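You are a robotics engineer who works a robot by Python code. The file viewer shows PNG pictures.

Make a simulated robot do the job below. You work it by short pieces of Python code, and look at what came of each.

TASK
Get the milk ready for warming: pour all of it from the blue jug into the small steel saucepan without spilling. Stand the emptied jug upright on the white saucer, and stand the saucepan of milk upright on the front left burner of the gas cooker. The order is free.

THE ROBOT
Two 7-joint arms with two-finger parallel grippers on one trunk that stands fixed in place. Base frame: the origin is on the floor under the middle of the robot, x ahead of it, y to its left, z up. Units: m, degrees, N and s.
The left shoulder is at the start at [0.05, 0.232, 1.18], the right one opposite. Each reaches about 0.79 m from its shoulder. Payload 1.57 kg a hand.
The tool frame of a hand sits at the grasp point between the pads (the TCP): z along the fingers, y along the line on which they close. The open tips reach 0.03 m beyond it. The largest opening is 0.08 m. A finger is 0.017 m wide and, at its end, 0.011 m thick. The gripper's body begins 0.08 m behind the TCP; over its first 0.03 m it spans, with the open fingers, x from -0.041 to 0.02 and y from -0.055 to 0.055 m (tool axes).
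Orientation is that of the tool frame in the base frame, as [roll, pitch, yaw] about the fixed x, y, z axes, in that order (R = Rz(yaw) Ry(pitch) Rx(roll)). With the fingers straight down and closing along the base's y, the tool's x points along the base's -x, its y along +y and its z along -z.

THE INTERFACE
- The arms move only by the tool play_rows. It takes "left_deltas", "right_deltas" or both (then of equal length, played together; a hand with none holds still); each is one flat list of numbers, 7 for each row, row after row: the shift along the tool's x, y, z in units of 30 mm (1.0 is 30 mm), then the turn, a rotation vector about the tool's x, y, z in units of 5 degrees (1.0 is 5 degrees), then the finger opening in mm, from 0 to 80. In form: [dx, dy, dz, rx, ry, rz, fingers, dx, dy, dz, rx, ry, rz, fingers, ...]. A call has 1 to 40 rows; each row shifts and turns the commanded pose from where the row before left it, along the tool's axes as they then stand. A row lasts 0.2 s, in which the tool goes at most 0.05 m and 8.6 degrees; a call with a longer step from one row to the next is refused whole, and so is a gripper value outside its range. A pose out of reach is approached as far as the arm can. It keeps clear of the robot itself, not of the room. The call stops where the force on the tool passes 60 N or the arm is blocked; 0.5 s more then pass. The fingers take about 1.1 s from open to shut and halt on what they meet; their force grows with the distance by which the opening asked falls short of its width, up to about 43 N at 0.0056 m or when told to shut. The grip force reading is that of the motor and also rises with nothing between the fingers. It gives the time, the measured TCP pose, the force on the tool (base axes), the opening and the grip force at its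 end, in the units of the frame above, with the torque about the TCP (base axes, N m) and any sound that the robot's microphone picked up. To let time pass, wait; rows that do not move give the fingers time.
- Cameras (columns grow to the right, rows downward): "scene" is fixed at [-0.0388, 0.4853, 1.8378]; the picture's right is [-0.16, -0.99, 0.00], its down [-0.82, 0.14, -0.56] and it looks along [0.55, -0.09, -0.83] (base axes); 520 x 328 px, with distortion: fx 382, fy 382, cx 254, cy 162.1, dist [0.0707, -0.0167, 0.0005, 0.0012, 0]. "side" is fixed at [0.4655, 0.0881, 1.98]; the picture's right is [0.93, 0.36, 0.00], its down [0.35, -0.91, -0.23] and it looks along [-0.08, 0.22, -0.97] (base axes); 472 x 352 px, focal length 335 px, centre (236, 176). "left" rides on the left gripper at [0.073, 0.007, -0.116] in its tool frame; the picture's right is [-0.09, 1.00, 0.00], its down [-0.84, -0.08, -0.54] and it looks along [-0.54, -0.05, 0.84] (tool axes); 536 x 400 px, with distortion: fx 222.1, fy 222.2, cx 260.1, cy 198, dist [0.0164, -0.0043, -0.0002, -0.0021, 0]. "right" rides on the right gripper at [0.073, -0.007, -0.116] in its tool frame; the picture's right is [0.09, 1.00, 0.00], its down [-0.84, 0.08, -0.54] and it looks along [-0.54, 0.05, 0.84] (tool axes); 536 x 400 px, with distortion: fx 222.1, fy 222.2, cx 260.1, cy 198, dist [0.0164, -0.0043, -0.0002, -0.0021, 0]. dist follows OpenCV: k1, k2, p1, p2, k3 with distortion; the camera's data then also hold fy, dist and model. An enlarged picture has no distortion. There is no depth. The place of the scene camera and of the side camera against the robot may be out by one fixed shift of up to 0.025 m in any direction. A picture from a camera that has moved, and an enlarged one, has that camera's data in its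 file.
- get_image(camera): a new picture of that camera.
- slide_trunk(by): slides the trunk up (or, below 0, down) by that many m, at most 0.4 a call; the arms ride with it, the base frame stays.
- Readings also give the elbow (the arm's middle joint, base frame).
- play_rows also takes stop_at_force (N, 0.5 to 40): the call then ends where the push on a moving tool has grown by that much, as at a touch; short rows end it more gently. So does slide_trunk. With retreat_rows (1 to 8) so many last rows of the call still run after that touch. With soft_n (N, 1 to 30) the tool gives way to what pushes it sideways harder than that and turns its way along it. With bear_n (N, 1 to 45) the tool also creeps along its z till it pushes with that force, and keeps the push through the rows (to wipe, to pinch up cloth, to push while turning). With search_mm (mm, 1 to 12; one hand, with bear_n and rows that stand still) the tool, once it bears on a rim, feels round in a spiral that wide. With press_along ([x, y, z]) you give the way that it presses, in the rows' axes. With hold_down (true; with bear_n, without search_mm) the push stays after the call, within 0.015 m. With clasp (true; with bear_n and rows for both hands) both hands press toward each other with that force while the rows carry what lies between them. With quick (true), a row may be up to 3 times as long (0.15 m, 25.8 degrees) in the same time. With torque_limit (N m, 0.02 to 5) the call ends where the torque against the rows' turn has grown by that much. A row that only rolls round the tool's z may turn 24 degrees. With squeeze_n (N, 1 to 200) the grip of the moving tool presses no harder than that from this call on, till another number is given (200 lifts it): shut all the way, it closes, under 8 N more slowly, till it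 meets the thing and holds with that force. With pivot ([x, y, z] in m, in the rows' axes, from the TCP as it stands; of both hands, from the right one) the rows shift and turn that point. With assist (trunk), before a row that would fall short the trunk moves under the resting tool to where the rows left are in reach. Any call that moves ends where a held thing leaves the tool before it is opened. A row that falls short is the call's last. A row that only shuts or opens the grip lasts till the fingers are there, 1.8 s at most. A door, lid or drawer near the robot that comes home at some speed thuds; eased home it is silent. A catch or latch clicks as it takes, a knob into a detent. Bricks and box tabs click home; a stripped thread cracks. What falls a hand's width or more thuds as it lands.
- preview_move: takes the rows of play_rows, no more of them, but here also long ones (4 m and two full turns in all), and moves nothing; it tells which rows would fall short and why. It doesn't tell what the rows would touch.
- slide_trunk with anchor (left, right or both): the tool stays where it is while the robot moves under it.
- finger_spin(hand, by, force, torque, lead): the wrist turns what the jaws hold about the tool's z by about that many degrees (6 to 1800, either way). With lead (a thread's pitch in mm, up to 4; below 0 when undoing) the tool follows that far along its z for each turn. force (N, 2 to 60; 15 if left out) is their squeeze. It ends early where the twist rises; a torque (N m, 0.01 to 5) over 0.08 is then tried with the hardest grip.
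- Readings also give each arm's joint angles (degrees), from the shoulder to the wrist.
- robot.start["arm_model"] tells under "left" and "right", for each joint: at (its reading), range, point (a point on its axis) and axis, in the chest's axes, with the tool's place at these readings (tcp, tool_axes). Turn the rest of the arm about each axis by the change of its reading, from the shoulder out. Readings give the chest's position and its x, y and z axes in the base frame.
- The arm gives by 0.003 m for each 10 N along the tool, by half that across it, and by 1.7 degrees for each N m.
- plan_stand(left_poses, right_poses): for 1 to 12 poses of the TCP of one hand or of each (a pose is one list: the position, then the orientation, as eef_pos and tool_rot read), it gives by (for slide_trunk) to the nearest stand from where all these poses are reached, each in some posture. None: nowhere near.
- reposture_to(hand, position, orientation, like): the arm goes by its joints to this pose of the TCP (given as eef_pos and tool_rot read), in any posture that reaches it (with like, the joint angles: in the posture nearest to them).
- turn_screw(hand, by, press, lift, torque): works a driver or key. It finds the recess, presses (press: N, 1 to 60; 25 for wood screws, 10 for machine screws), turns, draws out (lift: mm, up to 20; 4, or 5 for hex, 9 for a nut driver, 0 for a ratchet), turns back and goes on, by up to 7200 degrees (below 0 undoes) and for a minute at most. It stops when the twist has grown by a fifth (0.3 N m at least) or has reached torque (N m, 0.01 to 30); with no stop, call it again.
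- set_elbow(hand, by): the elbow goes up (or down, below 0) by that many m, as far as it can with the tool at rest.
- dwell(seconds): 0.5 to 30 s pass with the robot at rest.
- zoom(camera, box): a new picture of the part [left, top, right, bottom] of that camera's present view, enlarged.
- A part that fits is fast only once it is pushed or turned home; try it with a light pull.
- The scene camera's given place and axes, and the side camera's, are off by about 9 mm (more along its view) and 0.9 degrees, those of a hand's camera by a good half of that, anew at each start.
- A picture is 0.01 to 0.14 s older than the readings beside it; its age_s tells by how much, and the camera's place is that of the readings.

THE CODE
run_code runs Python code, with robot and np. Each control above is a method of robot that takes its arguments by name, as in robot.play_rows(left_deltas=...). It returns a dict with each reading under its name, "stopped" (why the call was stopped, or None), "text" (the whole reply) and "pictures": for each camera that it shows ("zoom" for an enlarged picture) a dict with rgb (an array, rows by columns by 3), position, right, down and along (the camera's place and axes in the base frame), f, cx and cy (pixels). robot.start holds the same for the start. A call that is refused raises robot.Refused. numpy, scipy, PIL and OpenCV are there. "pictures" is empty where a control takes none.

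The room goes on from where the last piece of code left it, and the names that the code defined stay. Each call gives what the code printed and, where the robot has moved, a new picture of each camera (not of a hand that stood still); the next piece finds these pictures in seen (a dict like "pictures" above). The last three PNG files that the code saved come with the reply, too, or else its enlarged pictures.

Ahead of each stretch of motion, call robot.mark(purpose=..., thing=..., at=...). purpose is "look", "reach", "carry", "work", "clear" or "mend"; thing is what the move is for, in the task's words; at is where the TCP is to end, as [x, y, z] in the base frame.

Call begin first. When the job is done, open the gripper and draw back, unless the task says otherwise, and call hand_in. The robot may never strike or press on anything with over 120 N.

Request:
begin()

```text
The code runs in /workdir/runs/start0.
clock: 0.0
left_eef_pos: [0.1969, 0.2048, 1.2896]
left_tool_rot: [-180.0, -0.1, 180.0]
left_force: [-0.3, 0.7, 0.1]
left_ft_torque: [0.01, -0.02, 0.0]
left_opening: 0.0801
left_gripper_force: 0.0
left_joint angles: [7.0, 137.1, 50.4, 113.1, -20.4, 105.3, -125.3]
left_elbow: [0.0336, 0.4226, 1.4077]
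right_eef_pos: [0.3466, 0.0284, 1.2367]
right_tool_rot: [179.9, 0.0, -180.0]
right_force: [0.2, -0.6, -0.2]
right_ft_torque: [0.03, -0.02, 0.03]
right_opening: 0.08
right_gripper_force: 0.2
right_joint angles: [118.4, 2.8, -71.5, 77.8, -64.1, 113.2, -94.9]
right_elbow: [0.3077, -0.227, 1.3268]
trunk travel left (down, up): [-0.348, 0.094]
chest position: [-0.0001, -0.0001, 1.1798]
chest axes: [[1.0, 0.0, 0.0], [0.0, 1.0, 0.0], [0.0, 0.0, 1.0]]
at 0 s; pictures: scene, right, left, side
```

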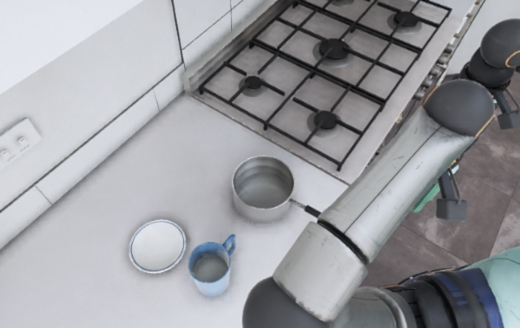

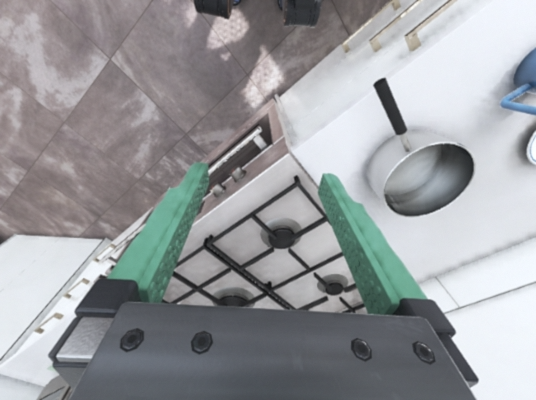

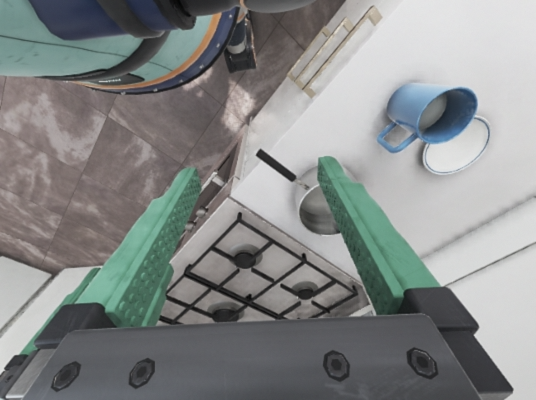

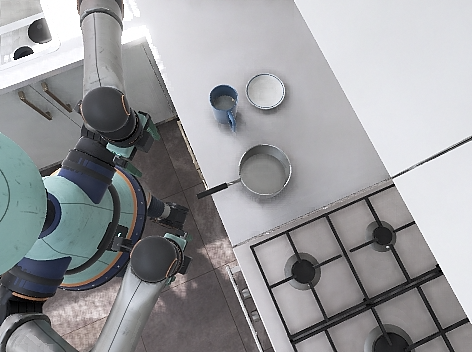

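```python
import json
from PIL import Image
S=robot.start
print(S.keys())
for k,p in S['pictures'].items():
    print(k,{a:(b if a!='rgb' else b.shape) for a,b in p.items()})
print(S['arm_model'])
Z={}
def zoom(name,cam,box):
    r=robot.zoom(camera=cam,box=box)
    p=r['pictures']['zoom']
    Z[name]=p
    Image.fromarray(p['rgb']).save(name+'.png')
    print(name,{a:(b if a!='rgb' else b.shape) for a,b in p.items()})
    return p
zoom('side_jug','side',[195,60,295,145])
zoom('scene_jug','scene',[120,205,255,305])
zoom('side_pan','side',[190,130,300,215])
```

```text
dict_keys(['stopped', 'text', 'clock', 'left_eef_pos', 'left_tool_rot', 'left_force', 'left_ft_torque', 'left_opening', 'left_gripper_force', 'left_joint angles', 'left_elbow', 'right_eef_pos', 'right_tool_rot', 'right_force', 'right_ft_torque', 'right_opening', 'right_gripper_force', 'right_joint angles', 'right_elbow', 'trunk travel left (down, up)', 'chest position', 'chest axes', 'pictures', 'arm_model'])
scene {'position': array([-0.0388,  0.4853,  1.8378]), 'right': array([-0.1649, -0.9863,  0.    ]), 'down': array([-0.8183,  0.1368, -0.5583]), 'along': array([ 0.5507, -0.0921, -0.8296]), 'f': 382.0, 'cx': 254.0, 'cy': 162.1, 'fy': 382.0, 'dist': array([ 0.0707, -0.0167,  0.0005,  0.0012,  0.    ]), 'model': 'radial', 'age_s': 0.105, 'rgb': (328, 520, 3)}
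right {'position': array([0.2733, 0.0227, 1.3515]), 'right': array([-9.350e-02,  9.956e-01,  7.000e-04]), 'down': array([0.8371, 0.0783, 0.5414]), 'along': array([ 0.5389,  0.0512, -0.8407]), 'f': 222.1, 'cx': 260.1, 'cy': 198.0, 'fy': 222.2, 'dist': array([ 0.0164, -0.0043, -0.0002, -0.0021,  0.    ]), 'model': 'radial', 'age_s': 0.124, 'rgb': (400, 536, 3)}
left {'position': array([0.1233, 0.2118, 1.4051]), 'right': array([0.0933, 0.9957, 0.0017]), 'down': array([ 0.8371, -0.0793,  0.5412]), 'along': array([ 0.539 , -0.0491, -0.8409]), 'f': 222.1, 'cx': 260.1, 'cy': 198.0, 'fy': 222.2, 'dist': array([ 0.0164, -0.0043, -0.0002, -0.0021,  0.    ]), 'model': 'radial', 'age_s': 0.114, 'rgb': (400, 536, 3)}
side {'position': array([0.4655, 0.0881, 1.98  ]), 'right': array([0.9325, 0.3611, 0.    ]), 'down': array([ 0.3511, -0.9067, -0.2338]), 'along': array([-0.0844,  0.2181, -0.9723]), 'f': 334.7, 'cx': 236.0, 'cy': 176.0, 'age_s': 0.105, 'rgb': (352, 472, 3)}
{'left': {'at': [6.96, 137.13, 50.43, 113.11, -20.44, 105.32, -125.35], 'range': [[-66.0, 170.0], [-23.0, 147.0], [-147.0, 147.0], [2.0, 144.0], [-164.0, 164.0], [-115.0, 115.0], [-172.0, 172.0]], 'point': [[0.05, 0.1677, 0.0], [0.05, 0.2321, 0.0], [0.0422, 0.2922, 0.0643], [0.0352, 0.4211, 0.2262], [0.0889, 0.3575, 0.2684], [0.1971, 0.205, 0.3196], [0.1971, 0.205, 0.2646]], 'axis': [[0.0, -1.0, 0.0], [0.9926, 0.0, 0.1212], [0.0888, -0.6803, -0.7275], [0.8177, 0.4669, -0.3368], [-0.558, 0.7867, -0.2642], [0.8157, 0.5785, 0.0], [0.0, 0.0, 1.0]], 'slides': [False, False, False, False, False, False, False], 'tcp': [0.1971, 0.205, 0.1096], 'tool_axes': [[-1.0, 0.0, 0.0], [0.0, 1.0, 0.0], [0.0, 0.0, -1.0]]}, 'right': {'at': [118.4, 2.75, -71.51, 77.82, -64.14, 113.19, -94.85], 'range': [[-66.0, 170.0], [-23.0, 147.0], [-147.0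, 147.0], [2.0, 144.0], [-164.0, 164.0], [-115.0, 115.0], [-172.0, 172.0]], 'point': [[0.05, -0.1677, 0.0], [0.05, -0.2321, 0.0], [0.1276, -0.2363, 0.042], [0.3065, -0.2273, 0.1459], [0.3312, -0.1487, 0.1899], [0.3461, 0.0288, 0.2663], [0.3461, 0.0288, 0.2113]], 'axis': [[0.0, -1.0, 0.0], [0.4757, 0.0, -0.8796], [0.8786, -0.048, 0.4752], [-0.4645, -0.3169, 0.8269], [0.0769, 0.9158, 0.3941], [-0.9965, 0.0838, -0.0002], [0.0002, 0.0004, -1.0]], 'slides': [False, False, False, False, False, False, False], 'tcp': [0.3461, 0.0289, 0.0563], 'tool_axes': [[-1.0, -0.0008, -0.0002], [-0.0008, 1.0, 0.0004], [0.0002, 0.0004, -1.0]]}}
side_jug {'position': array([0.4655, 0.0881, 1.98  ]), 'right': array([0.9325, 0.3611, 0.    ]), 'down': array([ 0.3511, -0.9067, -0.2338]), 'along': array([-0.0844,  0.2181, -0.9723]), 'f': 1386.2, 'cx': 198.7, 'cy': 480.4, 'age_s': 0.105, 'rgb': (352, 472, 3)}
scene_jug {'position': array([-0.0388,  0.4853,  1.8378]), 'right': array([-0.1649, -0.9863,  0.    ]), 'down': array([-0.8183,  0.1368, -0.5583]), 'along': array([ 0.5507, -0.0921, -0.8296]), 'f': 1264.0, 'cx': 478.3, 'cy': -140.9, 'age_s': 0.105, 'rgb': (327, 520, 3)}
side_pan {'position': array([0.4655, 0.0881, 1.98  ]), 'right': array([0.9325, 0.3611, 0.    ]), 'down': array([ 0.3511, -0.9067, -0.2338]), 'along': array([-0.0844,  0.2181, -0.9723]), 'f': 1386.2, 'cx': 198.7, 'cy': 190.5, 'age_s': 0.105, 'rgb': (352, 472, 3)}
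at 0 s; pictures: side_jug.png, scene_jug.png, side_pan.png
```

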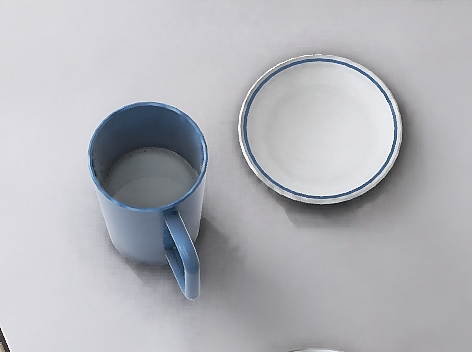

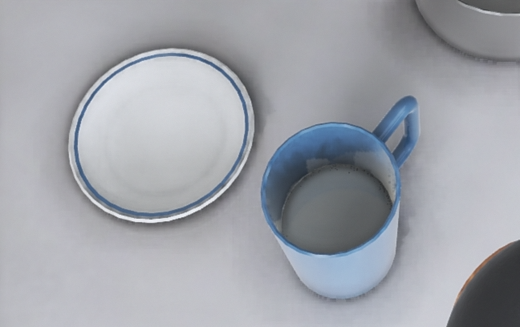

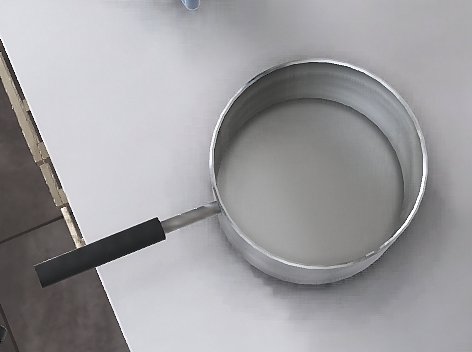

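```python
zoom('scene_pan','scene',[215,140,345,235])
zoom('left_jug','left',[365,65,505,185])
zoom('right_pan','right',[335,65,505,230])
```

```text
scene_pan {'position': array([-0.0388,  0.4853,  1.8378]), 'right': array([-0.1649, -0.9863,  0.    ]), 'down': array([-0.8183,  0.1368, -0.5583]), 'along': array([ 0.5507, -0.0921, -0.8296]), 'f': 1320.4, 'cx': 170.7, 'cy': 76.2, 'age_s': 0.105, 'rgb': (327, 520, 3)}
left_jug {'position': array([0.1233, 0.2118, 1.4051]), 'right': array([0.0933, 0.9957, 0.0017]), 'down': array([ 0.8371, -0.0793,  0.5412]), 'along': array([ 0.539 , -0.0491, -0.8409]), 'f': 736.7, 'cx': -308.9, 'cy': 438.1, 'age_s': 0.114, 'rgb': (396, 536, 3)}
right_pan {'position': array([0.2733, 0.0227, 1.3515]), 'right': array([-9.350e-02,  9.956e-01,  7.000e-04]), 'down': array([0.8371, 0.0783, 0.5414]), 'along': array([ 0.5389,  0.0512, -0.8407]), 'f': 535.3, 'cx': -115.2, 'cy': 318.5, 'age_s': 0.124, 'rgb': (396, 536, 3)}
at 0 s; pictures: scene_pan.png, left_jug.png, right_pan.png
```

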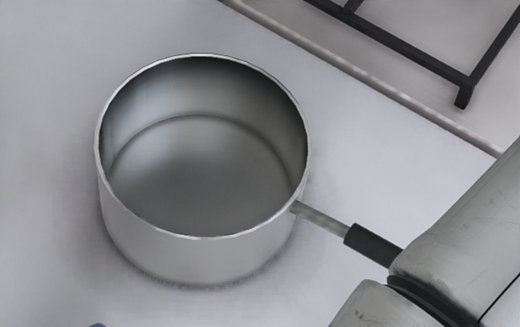

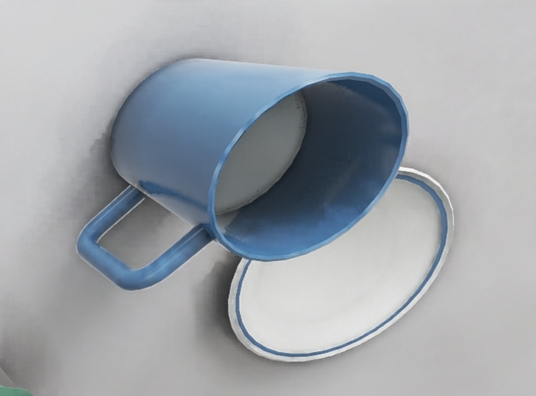

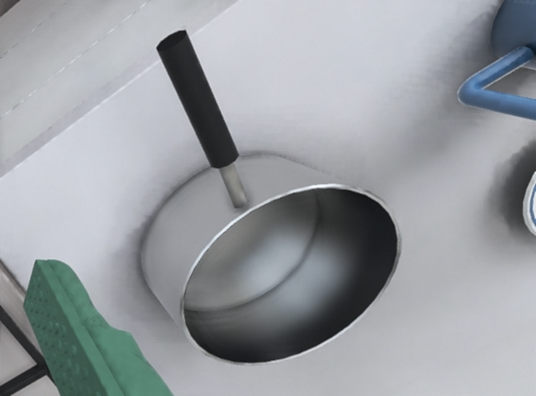

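```python
zoom('scene_cook','scene',[180,0,460,190])
zoom('side_cook','side',[225,175,465,352])
zoom('right_cook','right',[190,150,380,310])
```

```text
scene_cook {'position': array([-0.0388,  0.4853,  1.8378]), 'right': array([-0.1649, -0.9863,  0.    ]), 'down': array([-0.8183,  0.1368, -0.5583]), 'along': array([ 0.5507, -0.0921, -0.8296]), 'f': 665.9, 'cx': 148.4, 'cy': 278.8, 'age_s': 0.105, 'rgb': (327, 520, 3)}
side_cook {'position': array([0.4655, 0.0881, 1.98  ]), 'right': array([0.9325, 0.3611, 0.    ]), 'down': array([ 0.3511, -0.9067, -0.2338]), 'along': array([-0.0844,  0.2181, -0.9723]), 'f': 658.3, 'cx': 21.6, 'cy': 5.9, 'age_s': 0.105, 'rgb': (352, 472, 3)}
right_cook {'position': array([0.2733, 0.0227, 1.3515]), 'right': array([-9.350e-02,  9.956e-01,  7.000e-04]), 'down': array([0.8371, 0.0783, 0.5414]), 'along': array([ 0.5389,  0.0512, -0.8407]), 'f': 550.8, 'cx': 205.9, 'cy': 118.7, 'age_s': 0.124, 'rgb': (396, 536, 3)}
at 0 s; pictures: scene_cook.png, side_cook.png, right_cook.png
```

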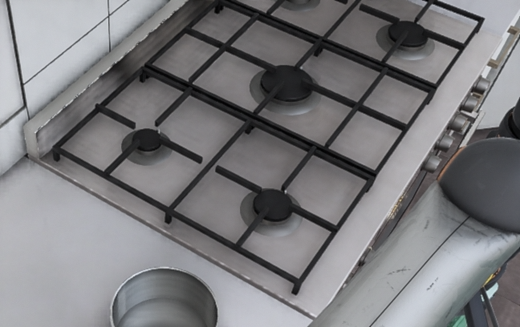

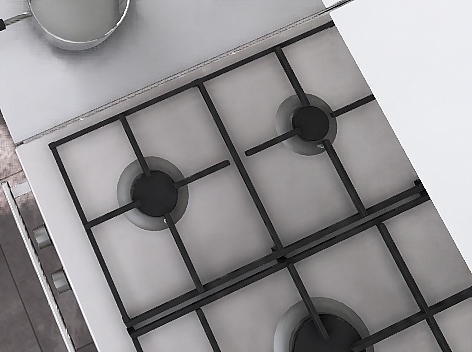

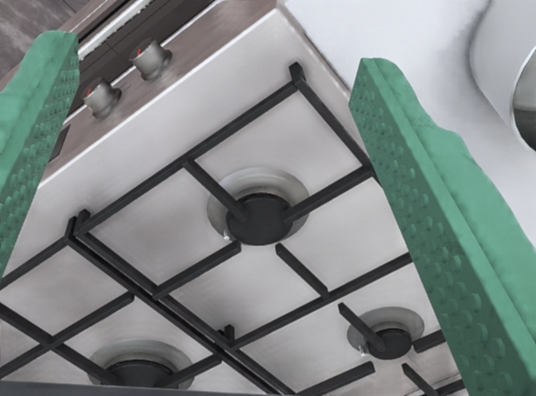

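```python
import cv2
from scipy.optimize import least_squares
from scipy.spatial.transform import Rotation as Rot
np.set_printoptions(precision=4,suppress=True,linewidth=160)
def ray(p,uv):
    x=(uv[0]-p['cx'])/p['f']; y=(uv[1]-p['cy'])/p.get('fy',p['f'])
    if 'dist' in p:
        x,y=cv2.undistortPoints(np.array([[[x,y]]],float),np.eye(3),np.array(p['dist']))[0,0]
    d=x*p['right']+y*p['down']+p['along']
    return np.array(p['position']),d/np.linalg.norm(d)
def proj(p,P):
    P=np.atleast_2d(P)-p['position']
    c=np.stack([P@p['right'],P@p['down'],P@p['along']],1)
    xy=c[:,:2]/c[:,2:]
    if 'dist' in p:
        xy=cv2.projectPoints(c.astype(float),np.zeros(3),np.zeros(3),np.eye(3),np.array(p['dist']))[0][:,0]
    return xy*[p['f'],p.get('fy',p['f'])]+[p['cx'],p['cy']]
def tri(*obs,cams=None):
    cams=cams or Z
    A=np.zeros((3,3));b=np.zeros(3);rs=[]
    for n,uv in obs:
        o,d=ray(cams[n],uv);M=np.eye(3)-np.outer(d,d);A+=M;b+=M@o;rs.append((o,M))
    P=np.linalg.solve(A,b)
    return P,np.array([np.linalg.norm(M@(P-o)) for o,M in rs])
def onz(p,uv,z):
    o,d=ray(p,uv);return o+d*(z-o[2])/d[2]
for k in S['pictures']: Z[k+'0']=S['pictures'][k]
feat={
'burnerFL':[('scene_cook',(273,203)),('side_cook',(155,192)),('right_cook',(260,220))],
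'burnerBL':[('scene_cook',(147,139)),('side_cook',(312,122)),('right_cook',(390,345))],
'gratecorner':[('scene_cook',(299,281)),('side_cook',(51,144)),('right_cook',(301,82))],
'cross_front':[('scene_cook',(336,229)),('side_cook',(86,225)),('right_cook',(187,161))],
'cross_left':[('scene_cook',(237,246)),('side_cook',(122,116)),('right_cook',(371,171))],
'cross_back':[('scene_cook',(205,170)),('side_cook',(241,158)),('right_cook',(327,297))],
'panhandle_end':[('side_pan',(38,275)),('right_pan',(172,40))],
'panhandle_in':[('side_pan',(161,229)),('right_pan',(224,159)),('scene_pan',(351,236))],
'panhandle_root':[('side_pan',(217,207)),('right_pan',(241,203)),('scene_pan',(296,207))],
'jughandle_top':[('side_jug',(191,265)),('scene_jug',(411,103)),('left_jug',(131,281))],
'jughandle_bot':[('side_jug',(191,292)),('scene_jug',(412,137)),('left_jug',(85,245))],
}
for k,v in feat.items(): print(k,*tri(*v))
```

```text
burnerFL [0.6837 0.1265 0.9142] [0.0159 0.0092 0.0083]
burnerBL [0.8846 0.3238 0.9118] [0.0141 0.0104 0.0044]
gratecorner [0.5047 0.135  0.9293] [0.0149 0.0076 0.0087]
cross_front [0.5964 0.0418 0.9334] [0.0148 0.0078 0.0084]
cross_left [0.5938 0.2186 0.929 ] [0.0125 0.0082 0.005 ]
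cross_back [0.7964 0.2264 0.9081] [0.0122 0.0099 0.0074]
panhandle_end [0.2905 0.212  0.9635] [0.0015 0.0015]
panhandle_in [0.3662 0.2783 0.9706] [0.004  0.0064 0.01  ]
panhandle_root [0.3991 0.3111 0.9631] [0.0048 0.0065 0.0108]
jughandle_top [0.3162 0.469  0.9806] [0.0046 0.012  0.0088]
jughandle_bot [0.3152 0.4705 0.9174] [0.0048 0.0128 0.01  ]
at 0 s; pictures: none, as the robot has not moved
```

```python
from PIL import ImageDraw
def show(name,out=None,s=2,curves=[],pts=[],cam=None,grid=True,box=None):
    p=cam or Z[name]
    im=Image.fromarray(Z[name]['rgb']).resize((Z[name]['rgb'].shape[1]*s,Z[name]['rgb'].shape[0]*s),Image.BICUBIC)
    d=ImageDraw.Draw(im)
    if grid:
        for x in range(0,im.width//s,50):
            d.line([( (x+.5)*s,0),((x+.5)*s,8)],fill='red');d.text(((x+.5)*s+2,8),str(x),fill='red')
            for y in range(0,im.height//s,50): d.ellipse([(x+.5)*s-1,(y+.5)*s-1,(x+.5)*s+1,(y+.5)*s+1],fill='red')
        for y in range(0,im.height//s,50): d.text((2,(y+.5)*s),str(y),fill='red')
    for C in curves:
        uv=(proj(p,C)+.5)*s
        for a in uv: d.point(tuple(a),fill='yellow'); d.ellipse([a[0]-1,a[1]-1,a[0]+1,a[1]+1],fill='yellow')
    for P in pts:
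        a=((proj(p,P)+.5)*s)[0]; d.ellipse([a[0]-3,a[1]-3,a[0]+3,a[1]+3],outline='magenta')
    if box: im=im.crop([b*s for b in box])
    im.save(out or ('v_'+name+'.png'))
zoom('left_cook','left',[160,195,365,335]); zoom('left_pan','left',[245,135,375,245]); zoom('right_jug','right',[470,30,536,180])
zoom('side_lh','side',[90,90,190,175]);zoom('side_rh','side',[120,215,220,300]);zoom('scene_lh','scene',[390,140,490,235])
show('left_cook');show('left_pan');show('right_jug')
```

```text
left_cook {'position': array([0.1233, 0.2118, 1.4051]), 'right': array([0.0933, 0.9957, 0.0017]), 'down': array([ 0.8371, -0.0793,  0.5412]), 'along': array([ 0.539 , -0.0491, -0.8409]), 'f': 582.4, 'cx': 260.9, 'cy': 22.9, 'age_s': 0.114, 'rgb': (396, 536, 3)}
left_pan {'position': array([0.1233, 0.2118, 1.4051]), 'right': array([0.0933, 0.9957, 0.0017]), 'down': array([ 0.8371, -0.0793,  0.5412]), 'along': array([ 0.539 , -0.0491, -0.8409]), 'f': 800.2, 'cx': 88.2, 'cy': 226.5, 'age_s': 0.114, 'rgb': (396, 536, 3)}
right_jug {'position': array([0.2733, 0.0227, 1.3515]), 'right': array([-0.0935,  0.9956,  0.0007]), 'down': array([0.8371, 0.0783, 0.5414]), 'along': array([ 0.5389,  0.0512, -0.8407]), 'f': 592.7, 'cx': -202.2, 'cy': 443.0, 'age_s': 0.124, 'rgb': (396, 536, 3)}
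side_lh {'position': array([0.4655, 0.0881, 1.98  ]), 'right': array([0.9325, 0.3611, 0.    ]), 'down': array([ 0.3511, -0.9067, -0.2338]), 'along': array([-0.0844,  0.2181, -0.9723]), 'f': 1386.2, 'cx': 633.6, 'cy': 356.1, 'age_s': 0.105, 'rgb': (352, 472, 3)}
side_rh {'position': array([0.4655, 0.0881, 1.98  ]), 'right': array([0.9325, 0.3611, 0.    ]), 'down': array([ 0.3511, -0.9067, -0.2338]), 'along': array([-0.0844,  0.2181, -0.9723]), 'f': 1386.2, 'cx': 509.3, 'cy': -161.5, 'age_s': 0.105, 'rgb': (352, 472, 3)}
scene_lh {'position': array([-0.0388,  0.4853,  1.8378]), 'right': array([-0.1649, -0.9863,  0.    ]), 'down': array([-0.8183,  0.1368, -0.5583]), 'along': array([ 0.5507, -0.0921, -0.8296]), 'f': 1331.8, 'cx': -375.3, 'cy': 76.3, 'age_s': 0.105, 'rgb': (327, 520, 3)}
at 0 s; pictures: v_left_cook.png, v_left_pan.png, v_right_jug.png
```

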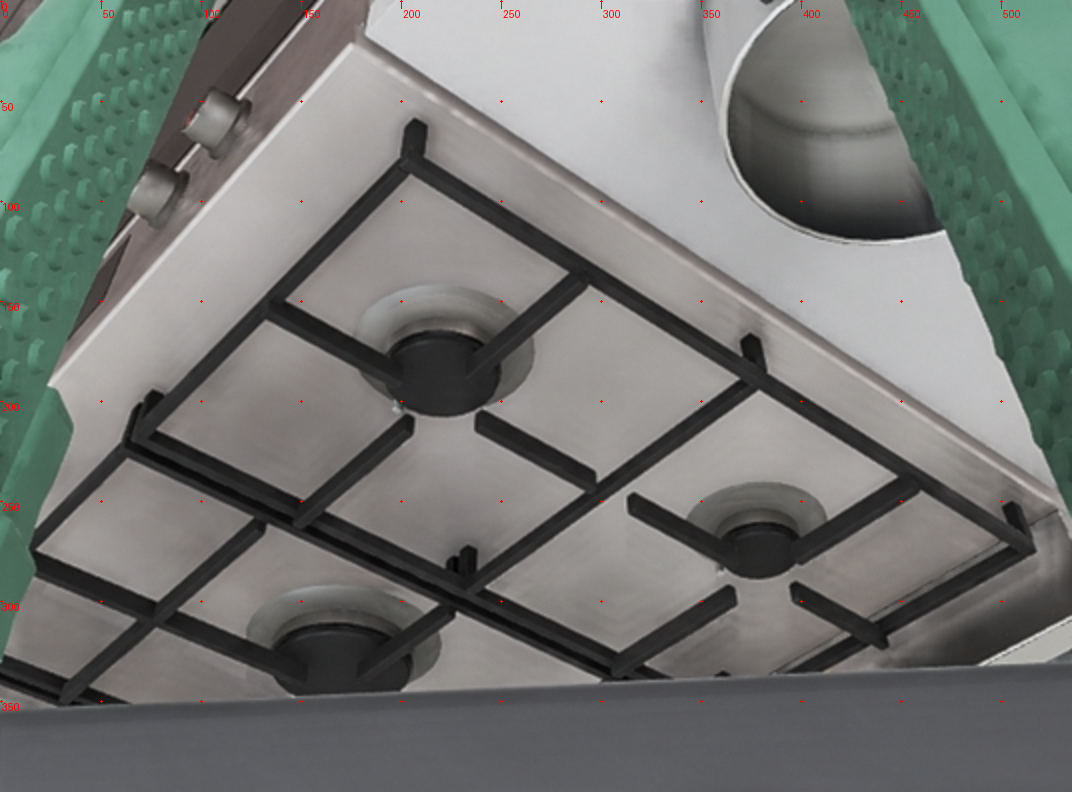

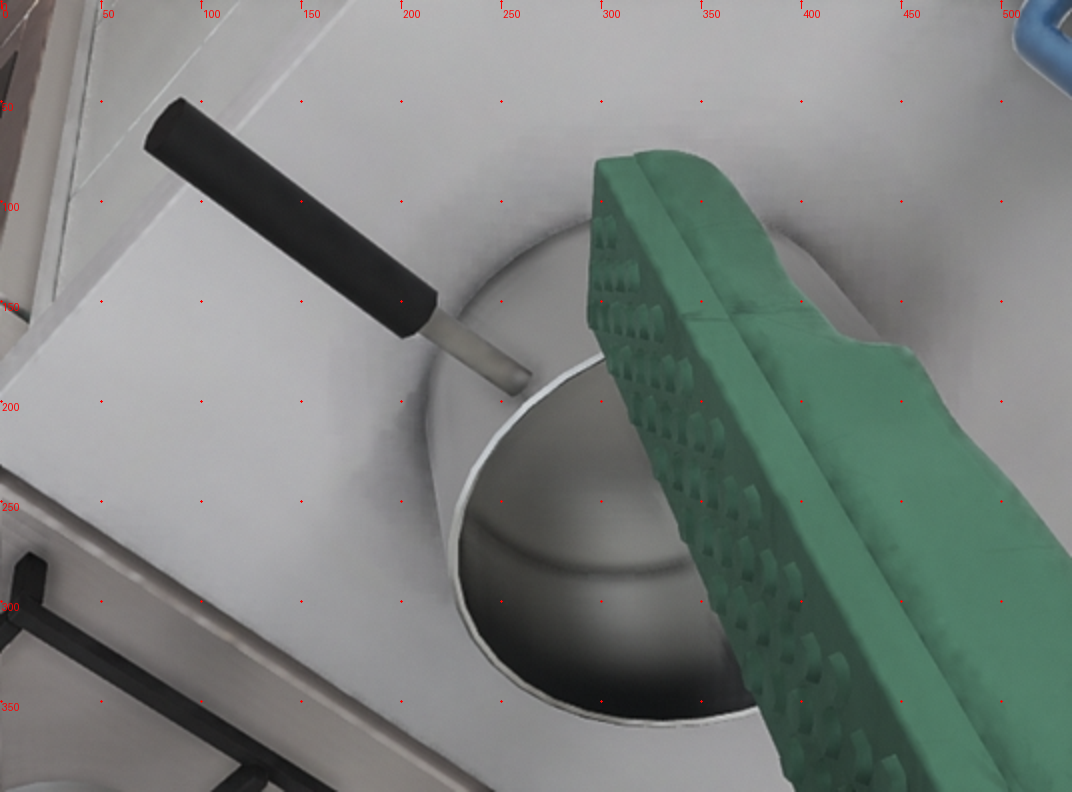

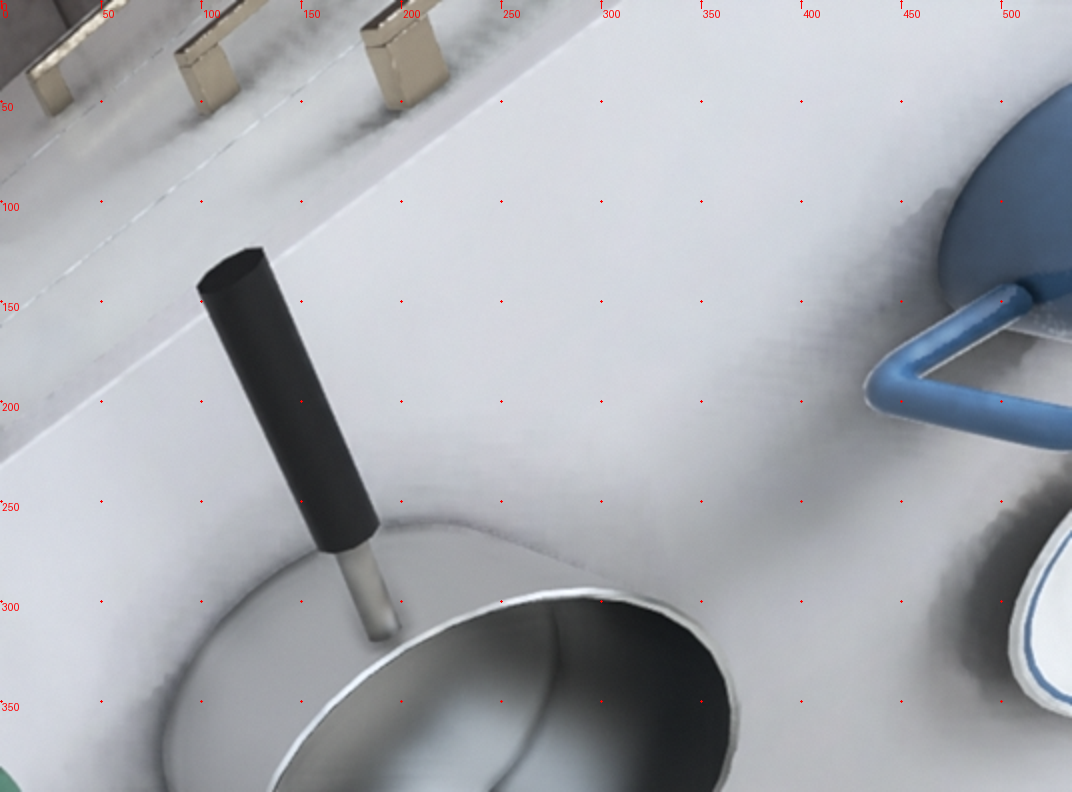

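```python
show('side_lh');show('side_rh');show('scene_lh')
```

```text
at 0 s; pictures: v_side_lh.png, v_side_rh.png, v_scene_lh.png
```

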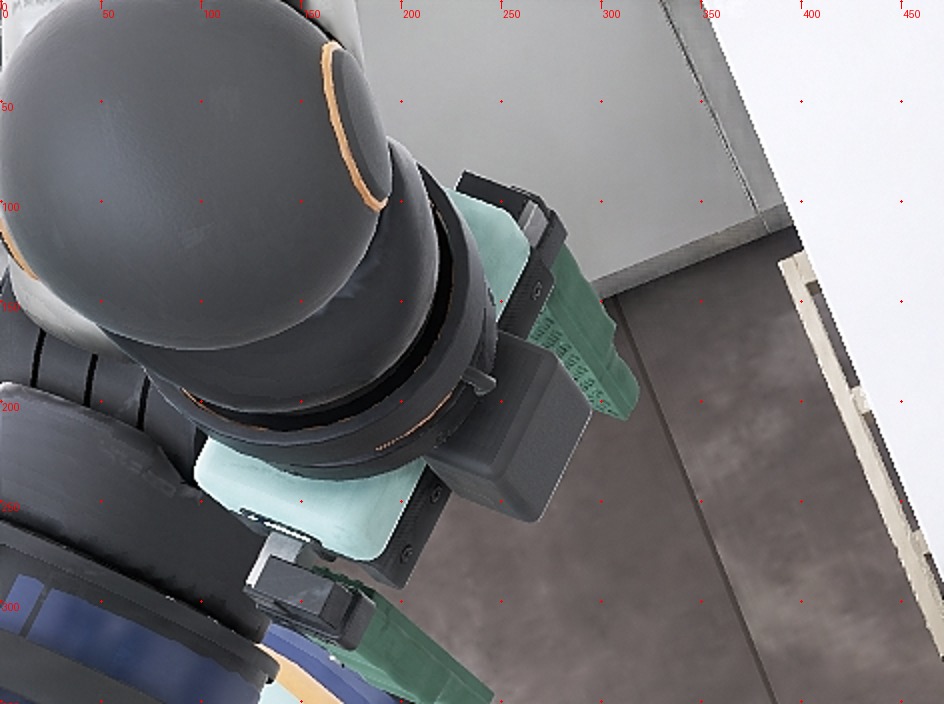

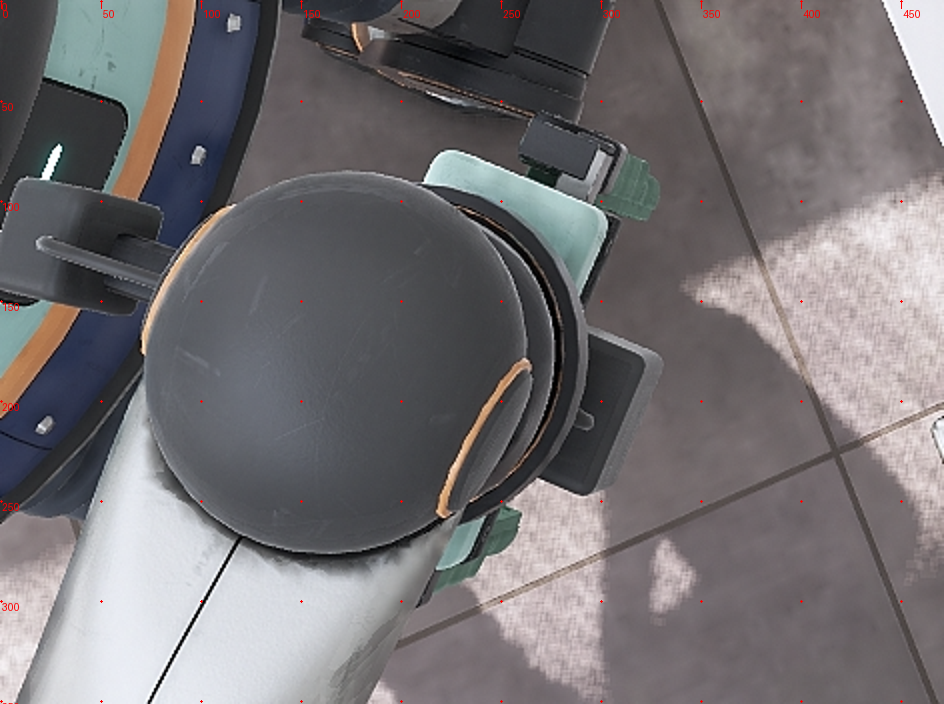

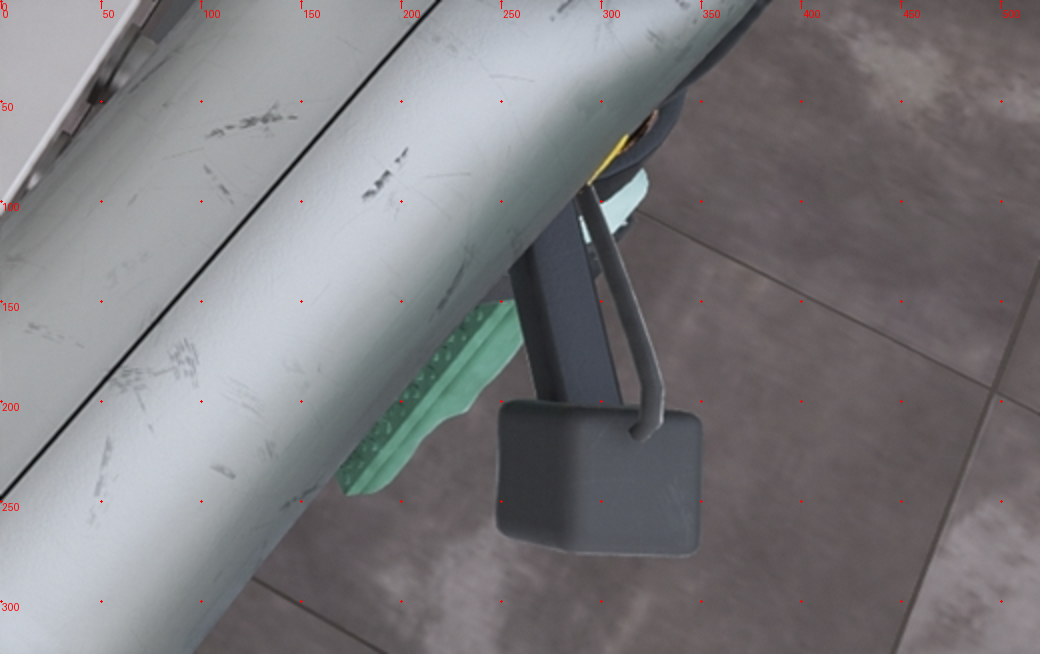

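```python
show('side_cook');show('scene_cook');show('right_cook')
```

```text
at 0 s; pictures: v_side_cook.png, v_scene_cook.png, v_right_cook.png
```

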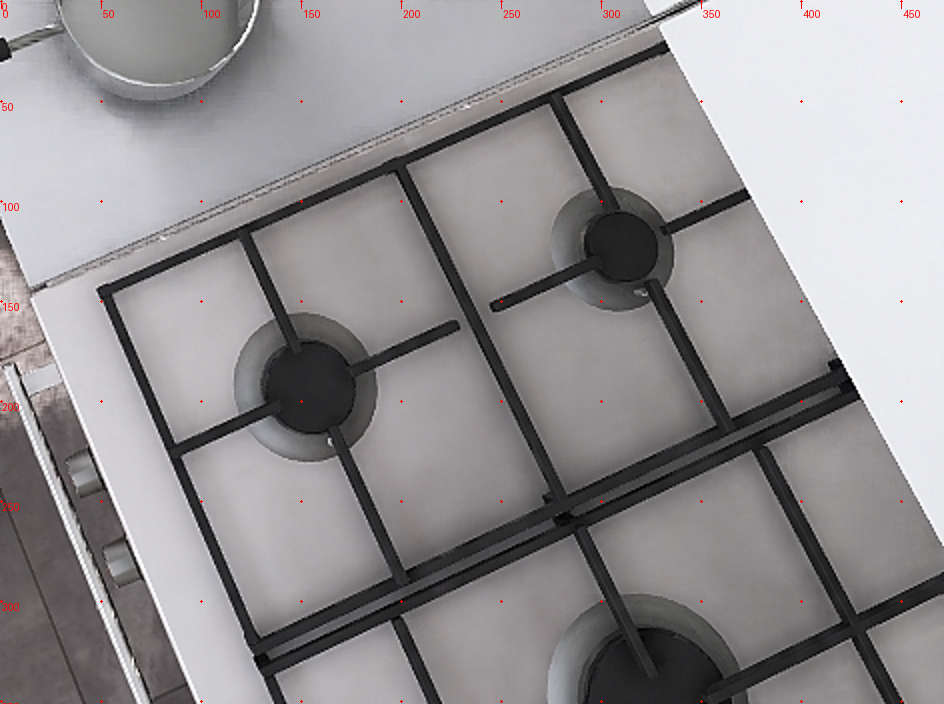

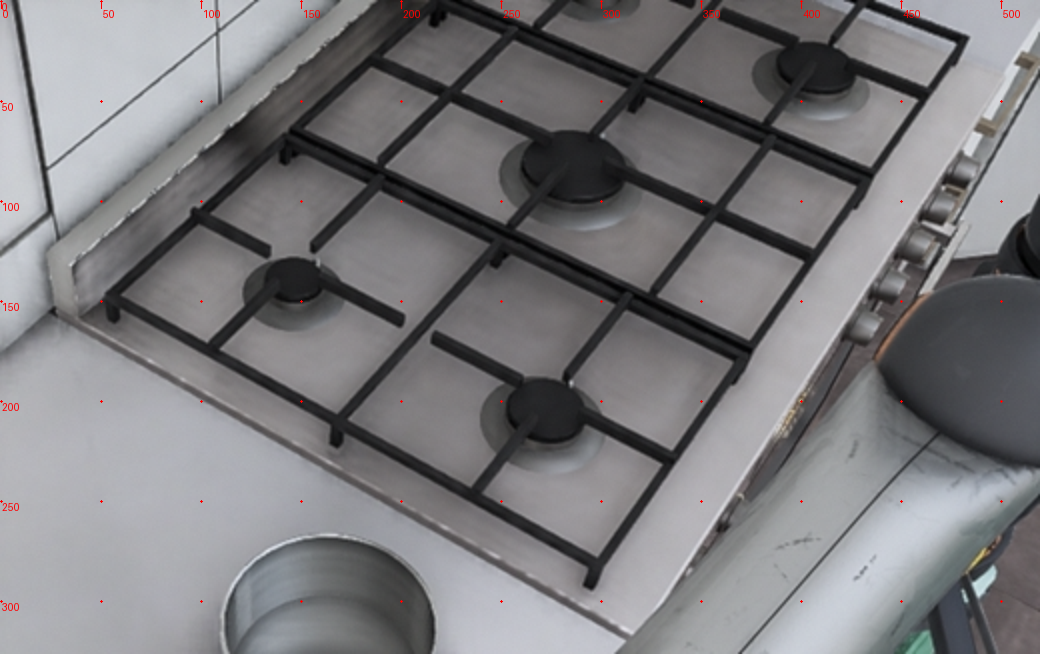

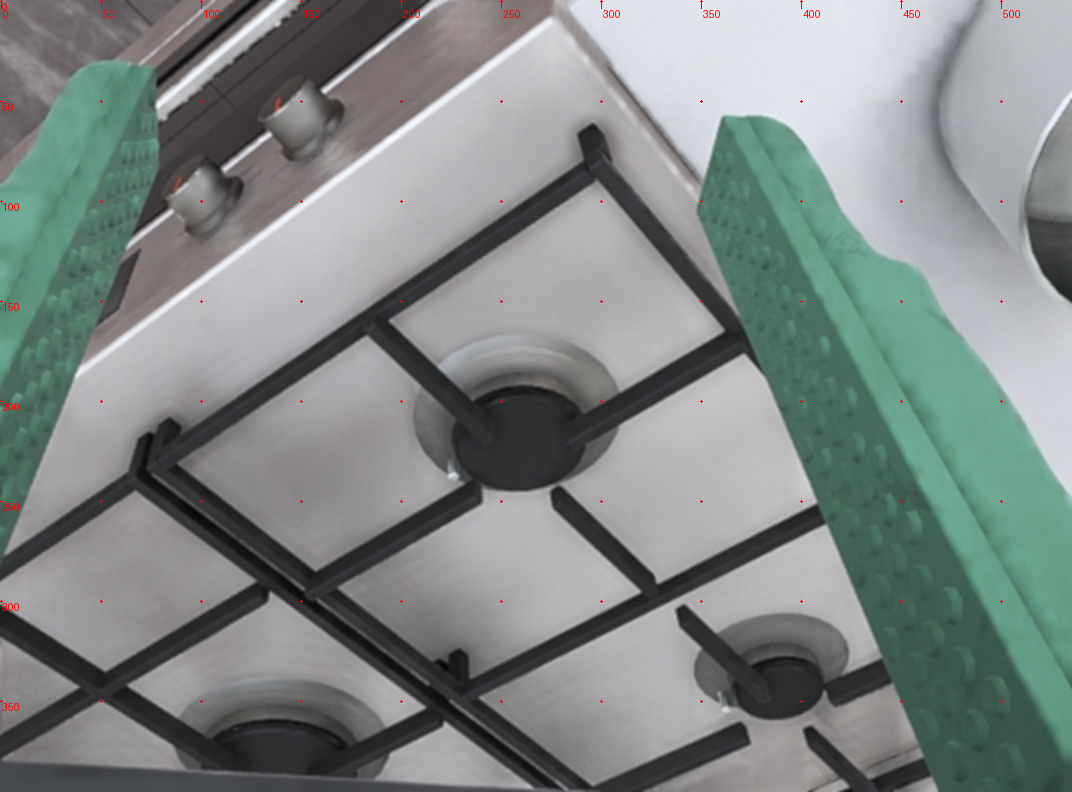

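```python
show('side_jug');show('scene_jug');show('left_jug')
```

```text
at 0 s; pictures: v_side_jug.png, v_scene_jug.png, v_left_jug.png
```

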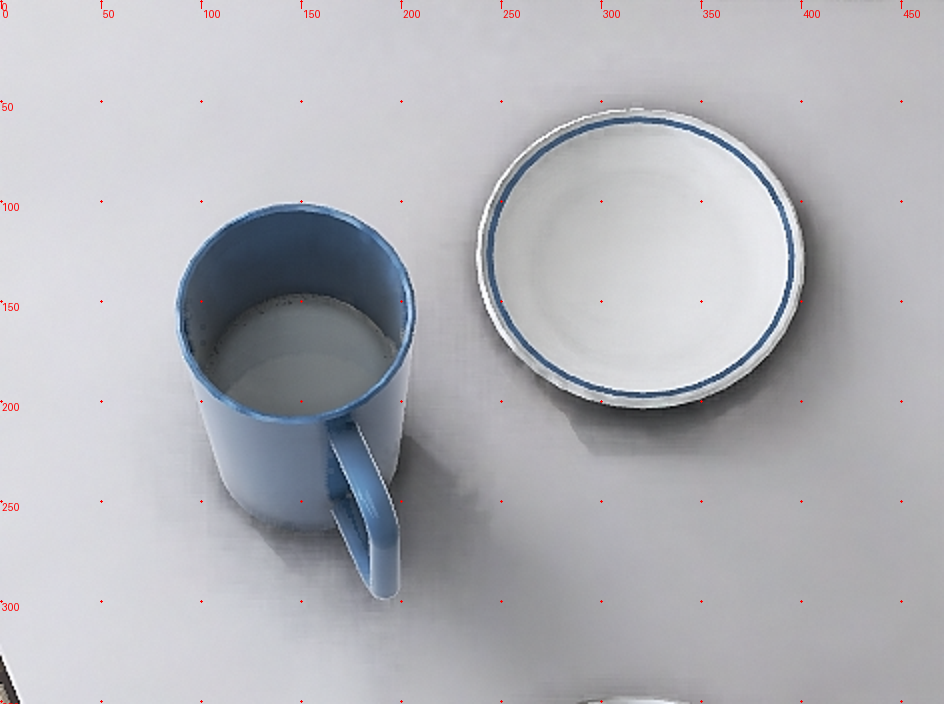

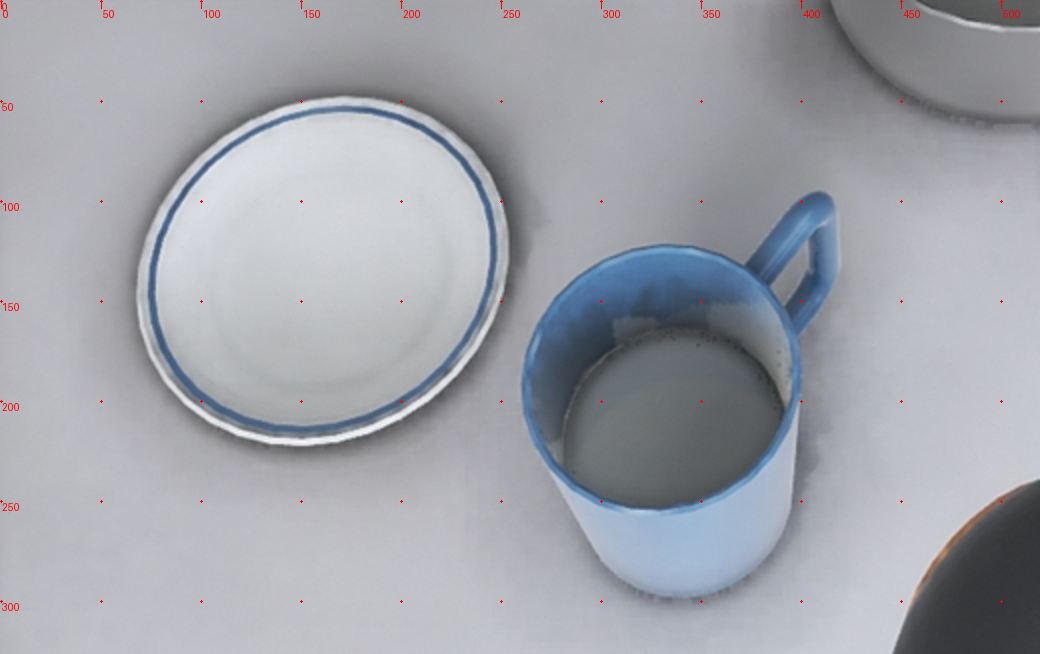

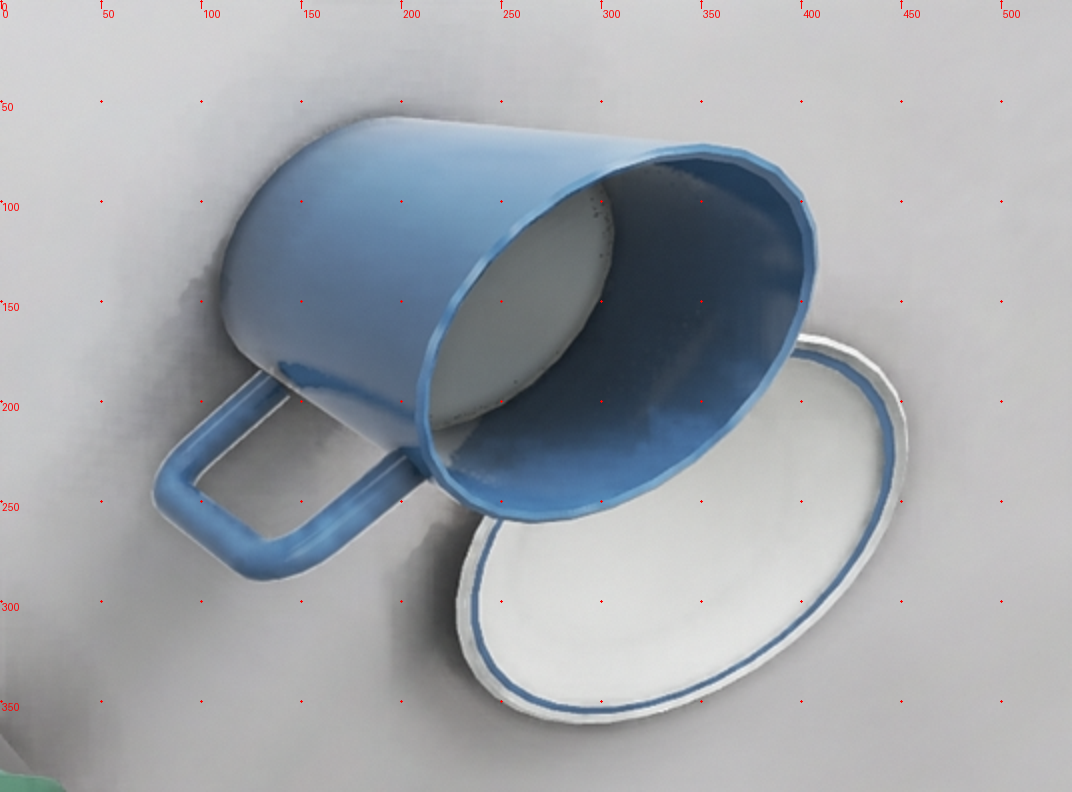

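```python
show('side_pan');show('scene_pan');show('right_pan')
```

```text
at 0 s; pictures: v_side_pan.png, v_scene_pan.png, v_right_pan.png
```

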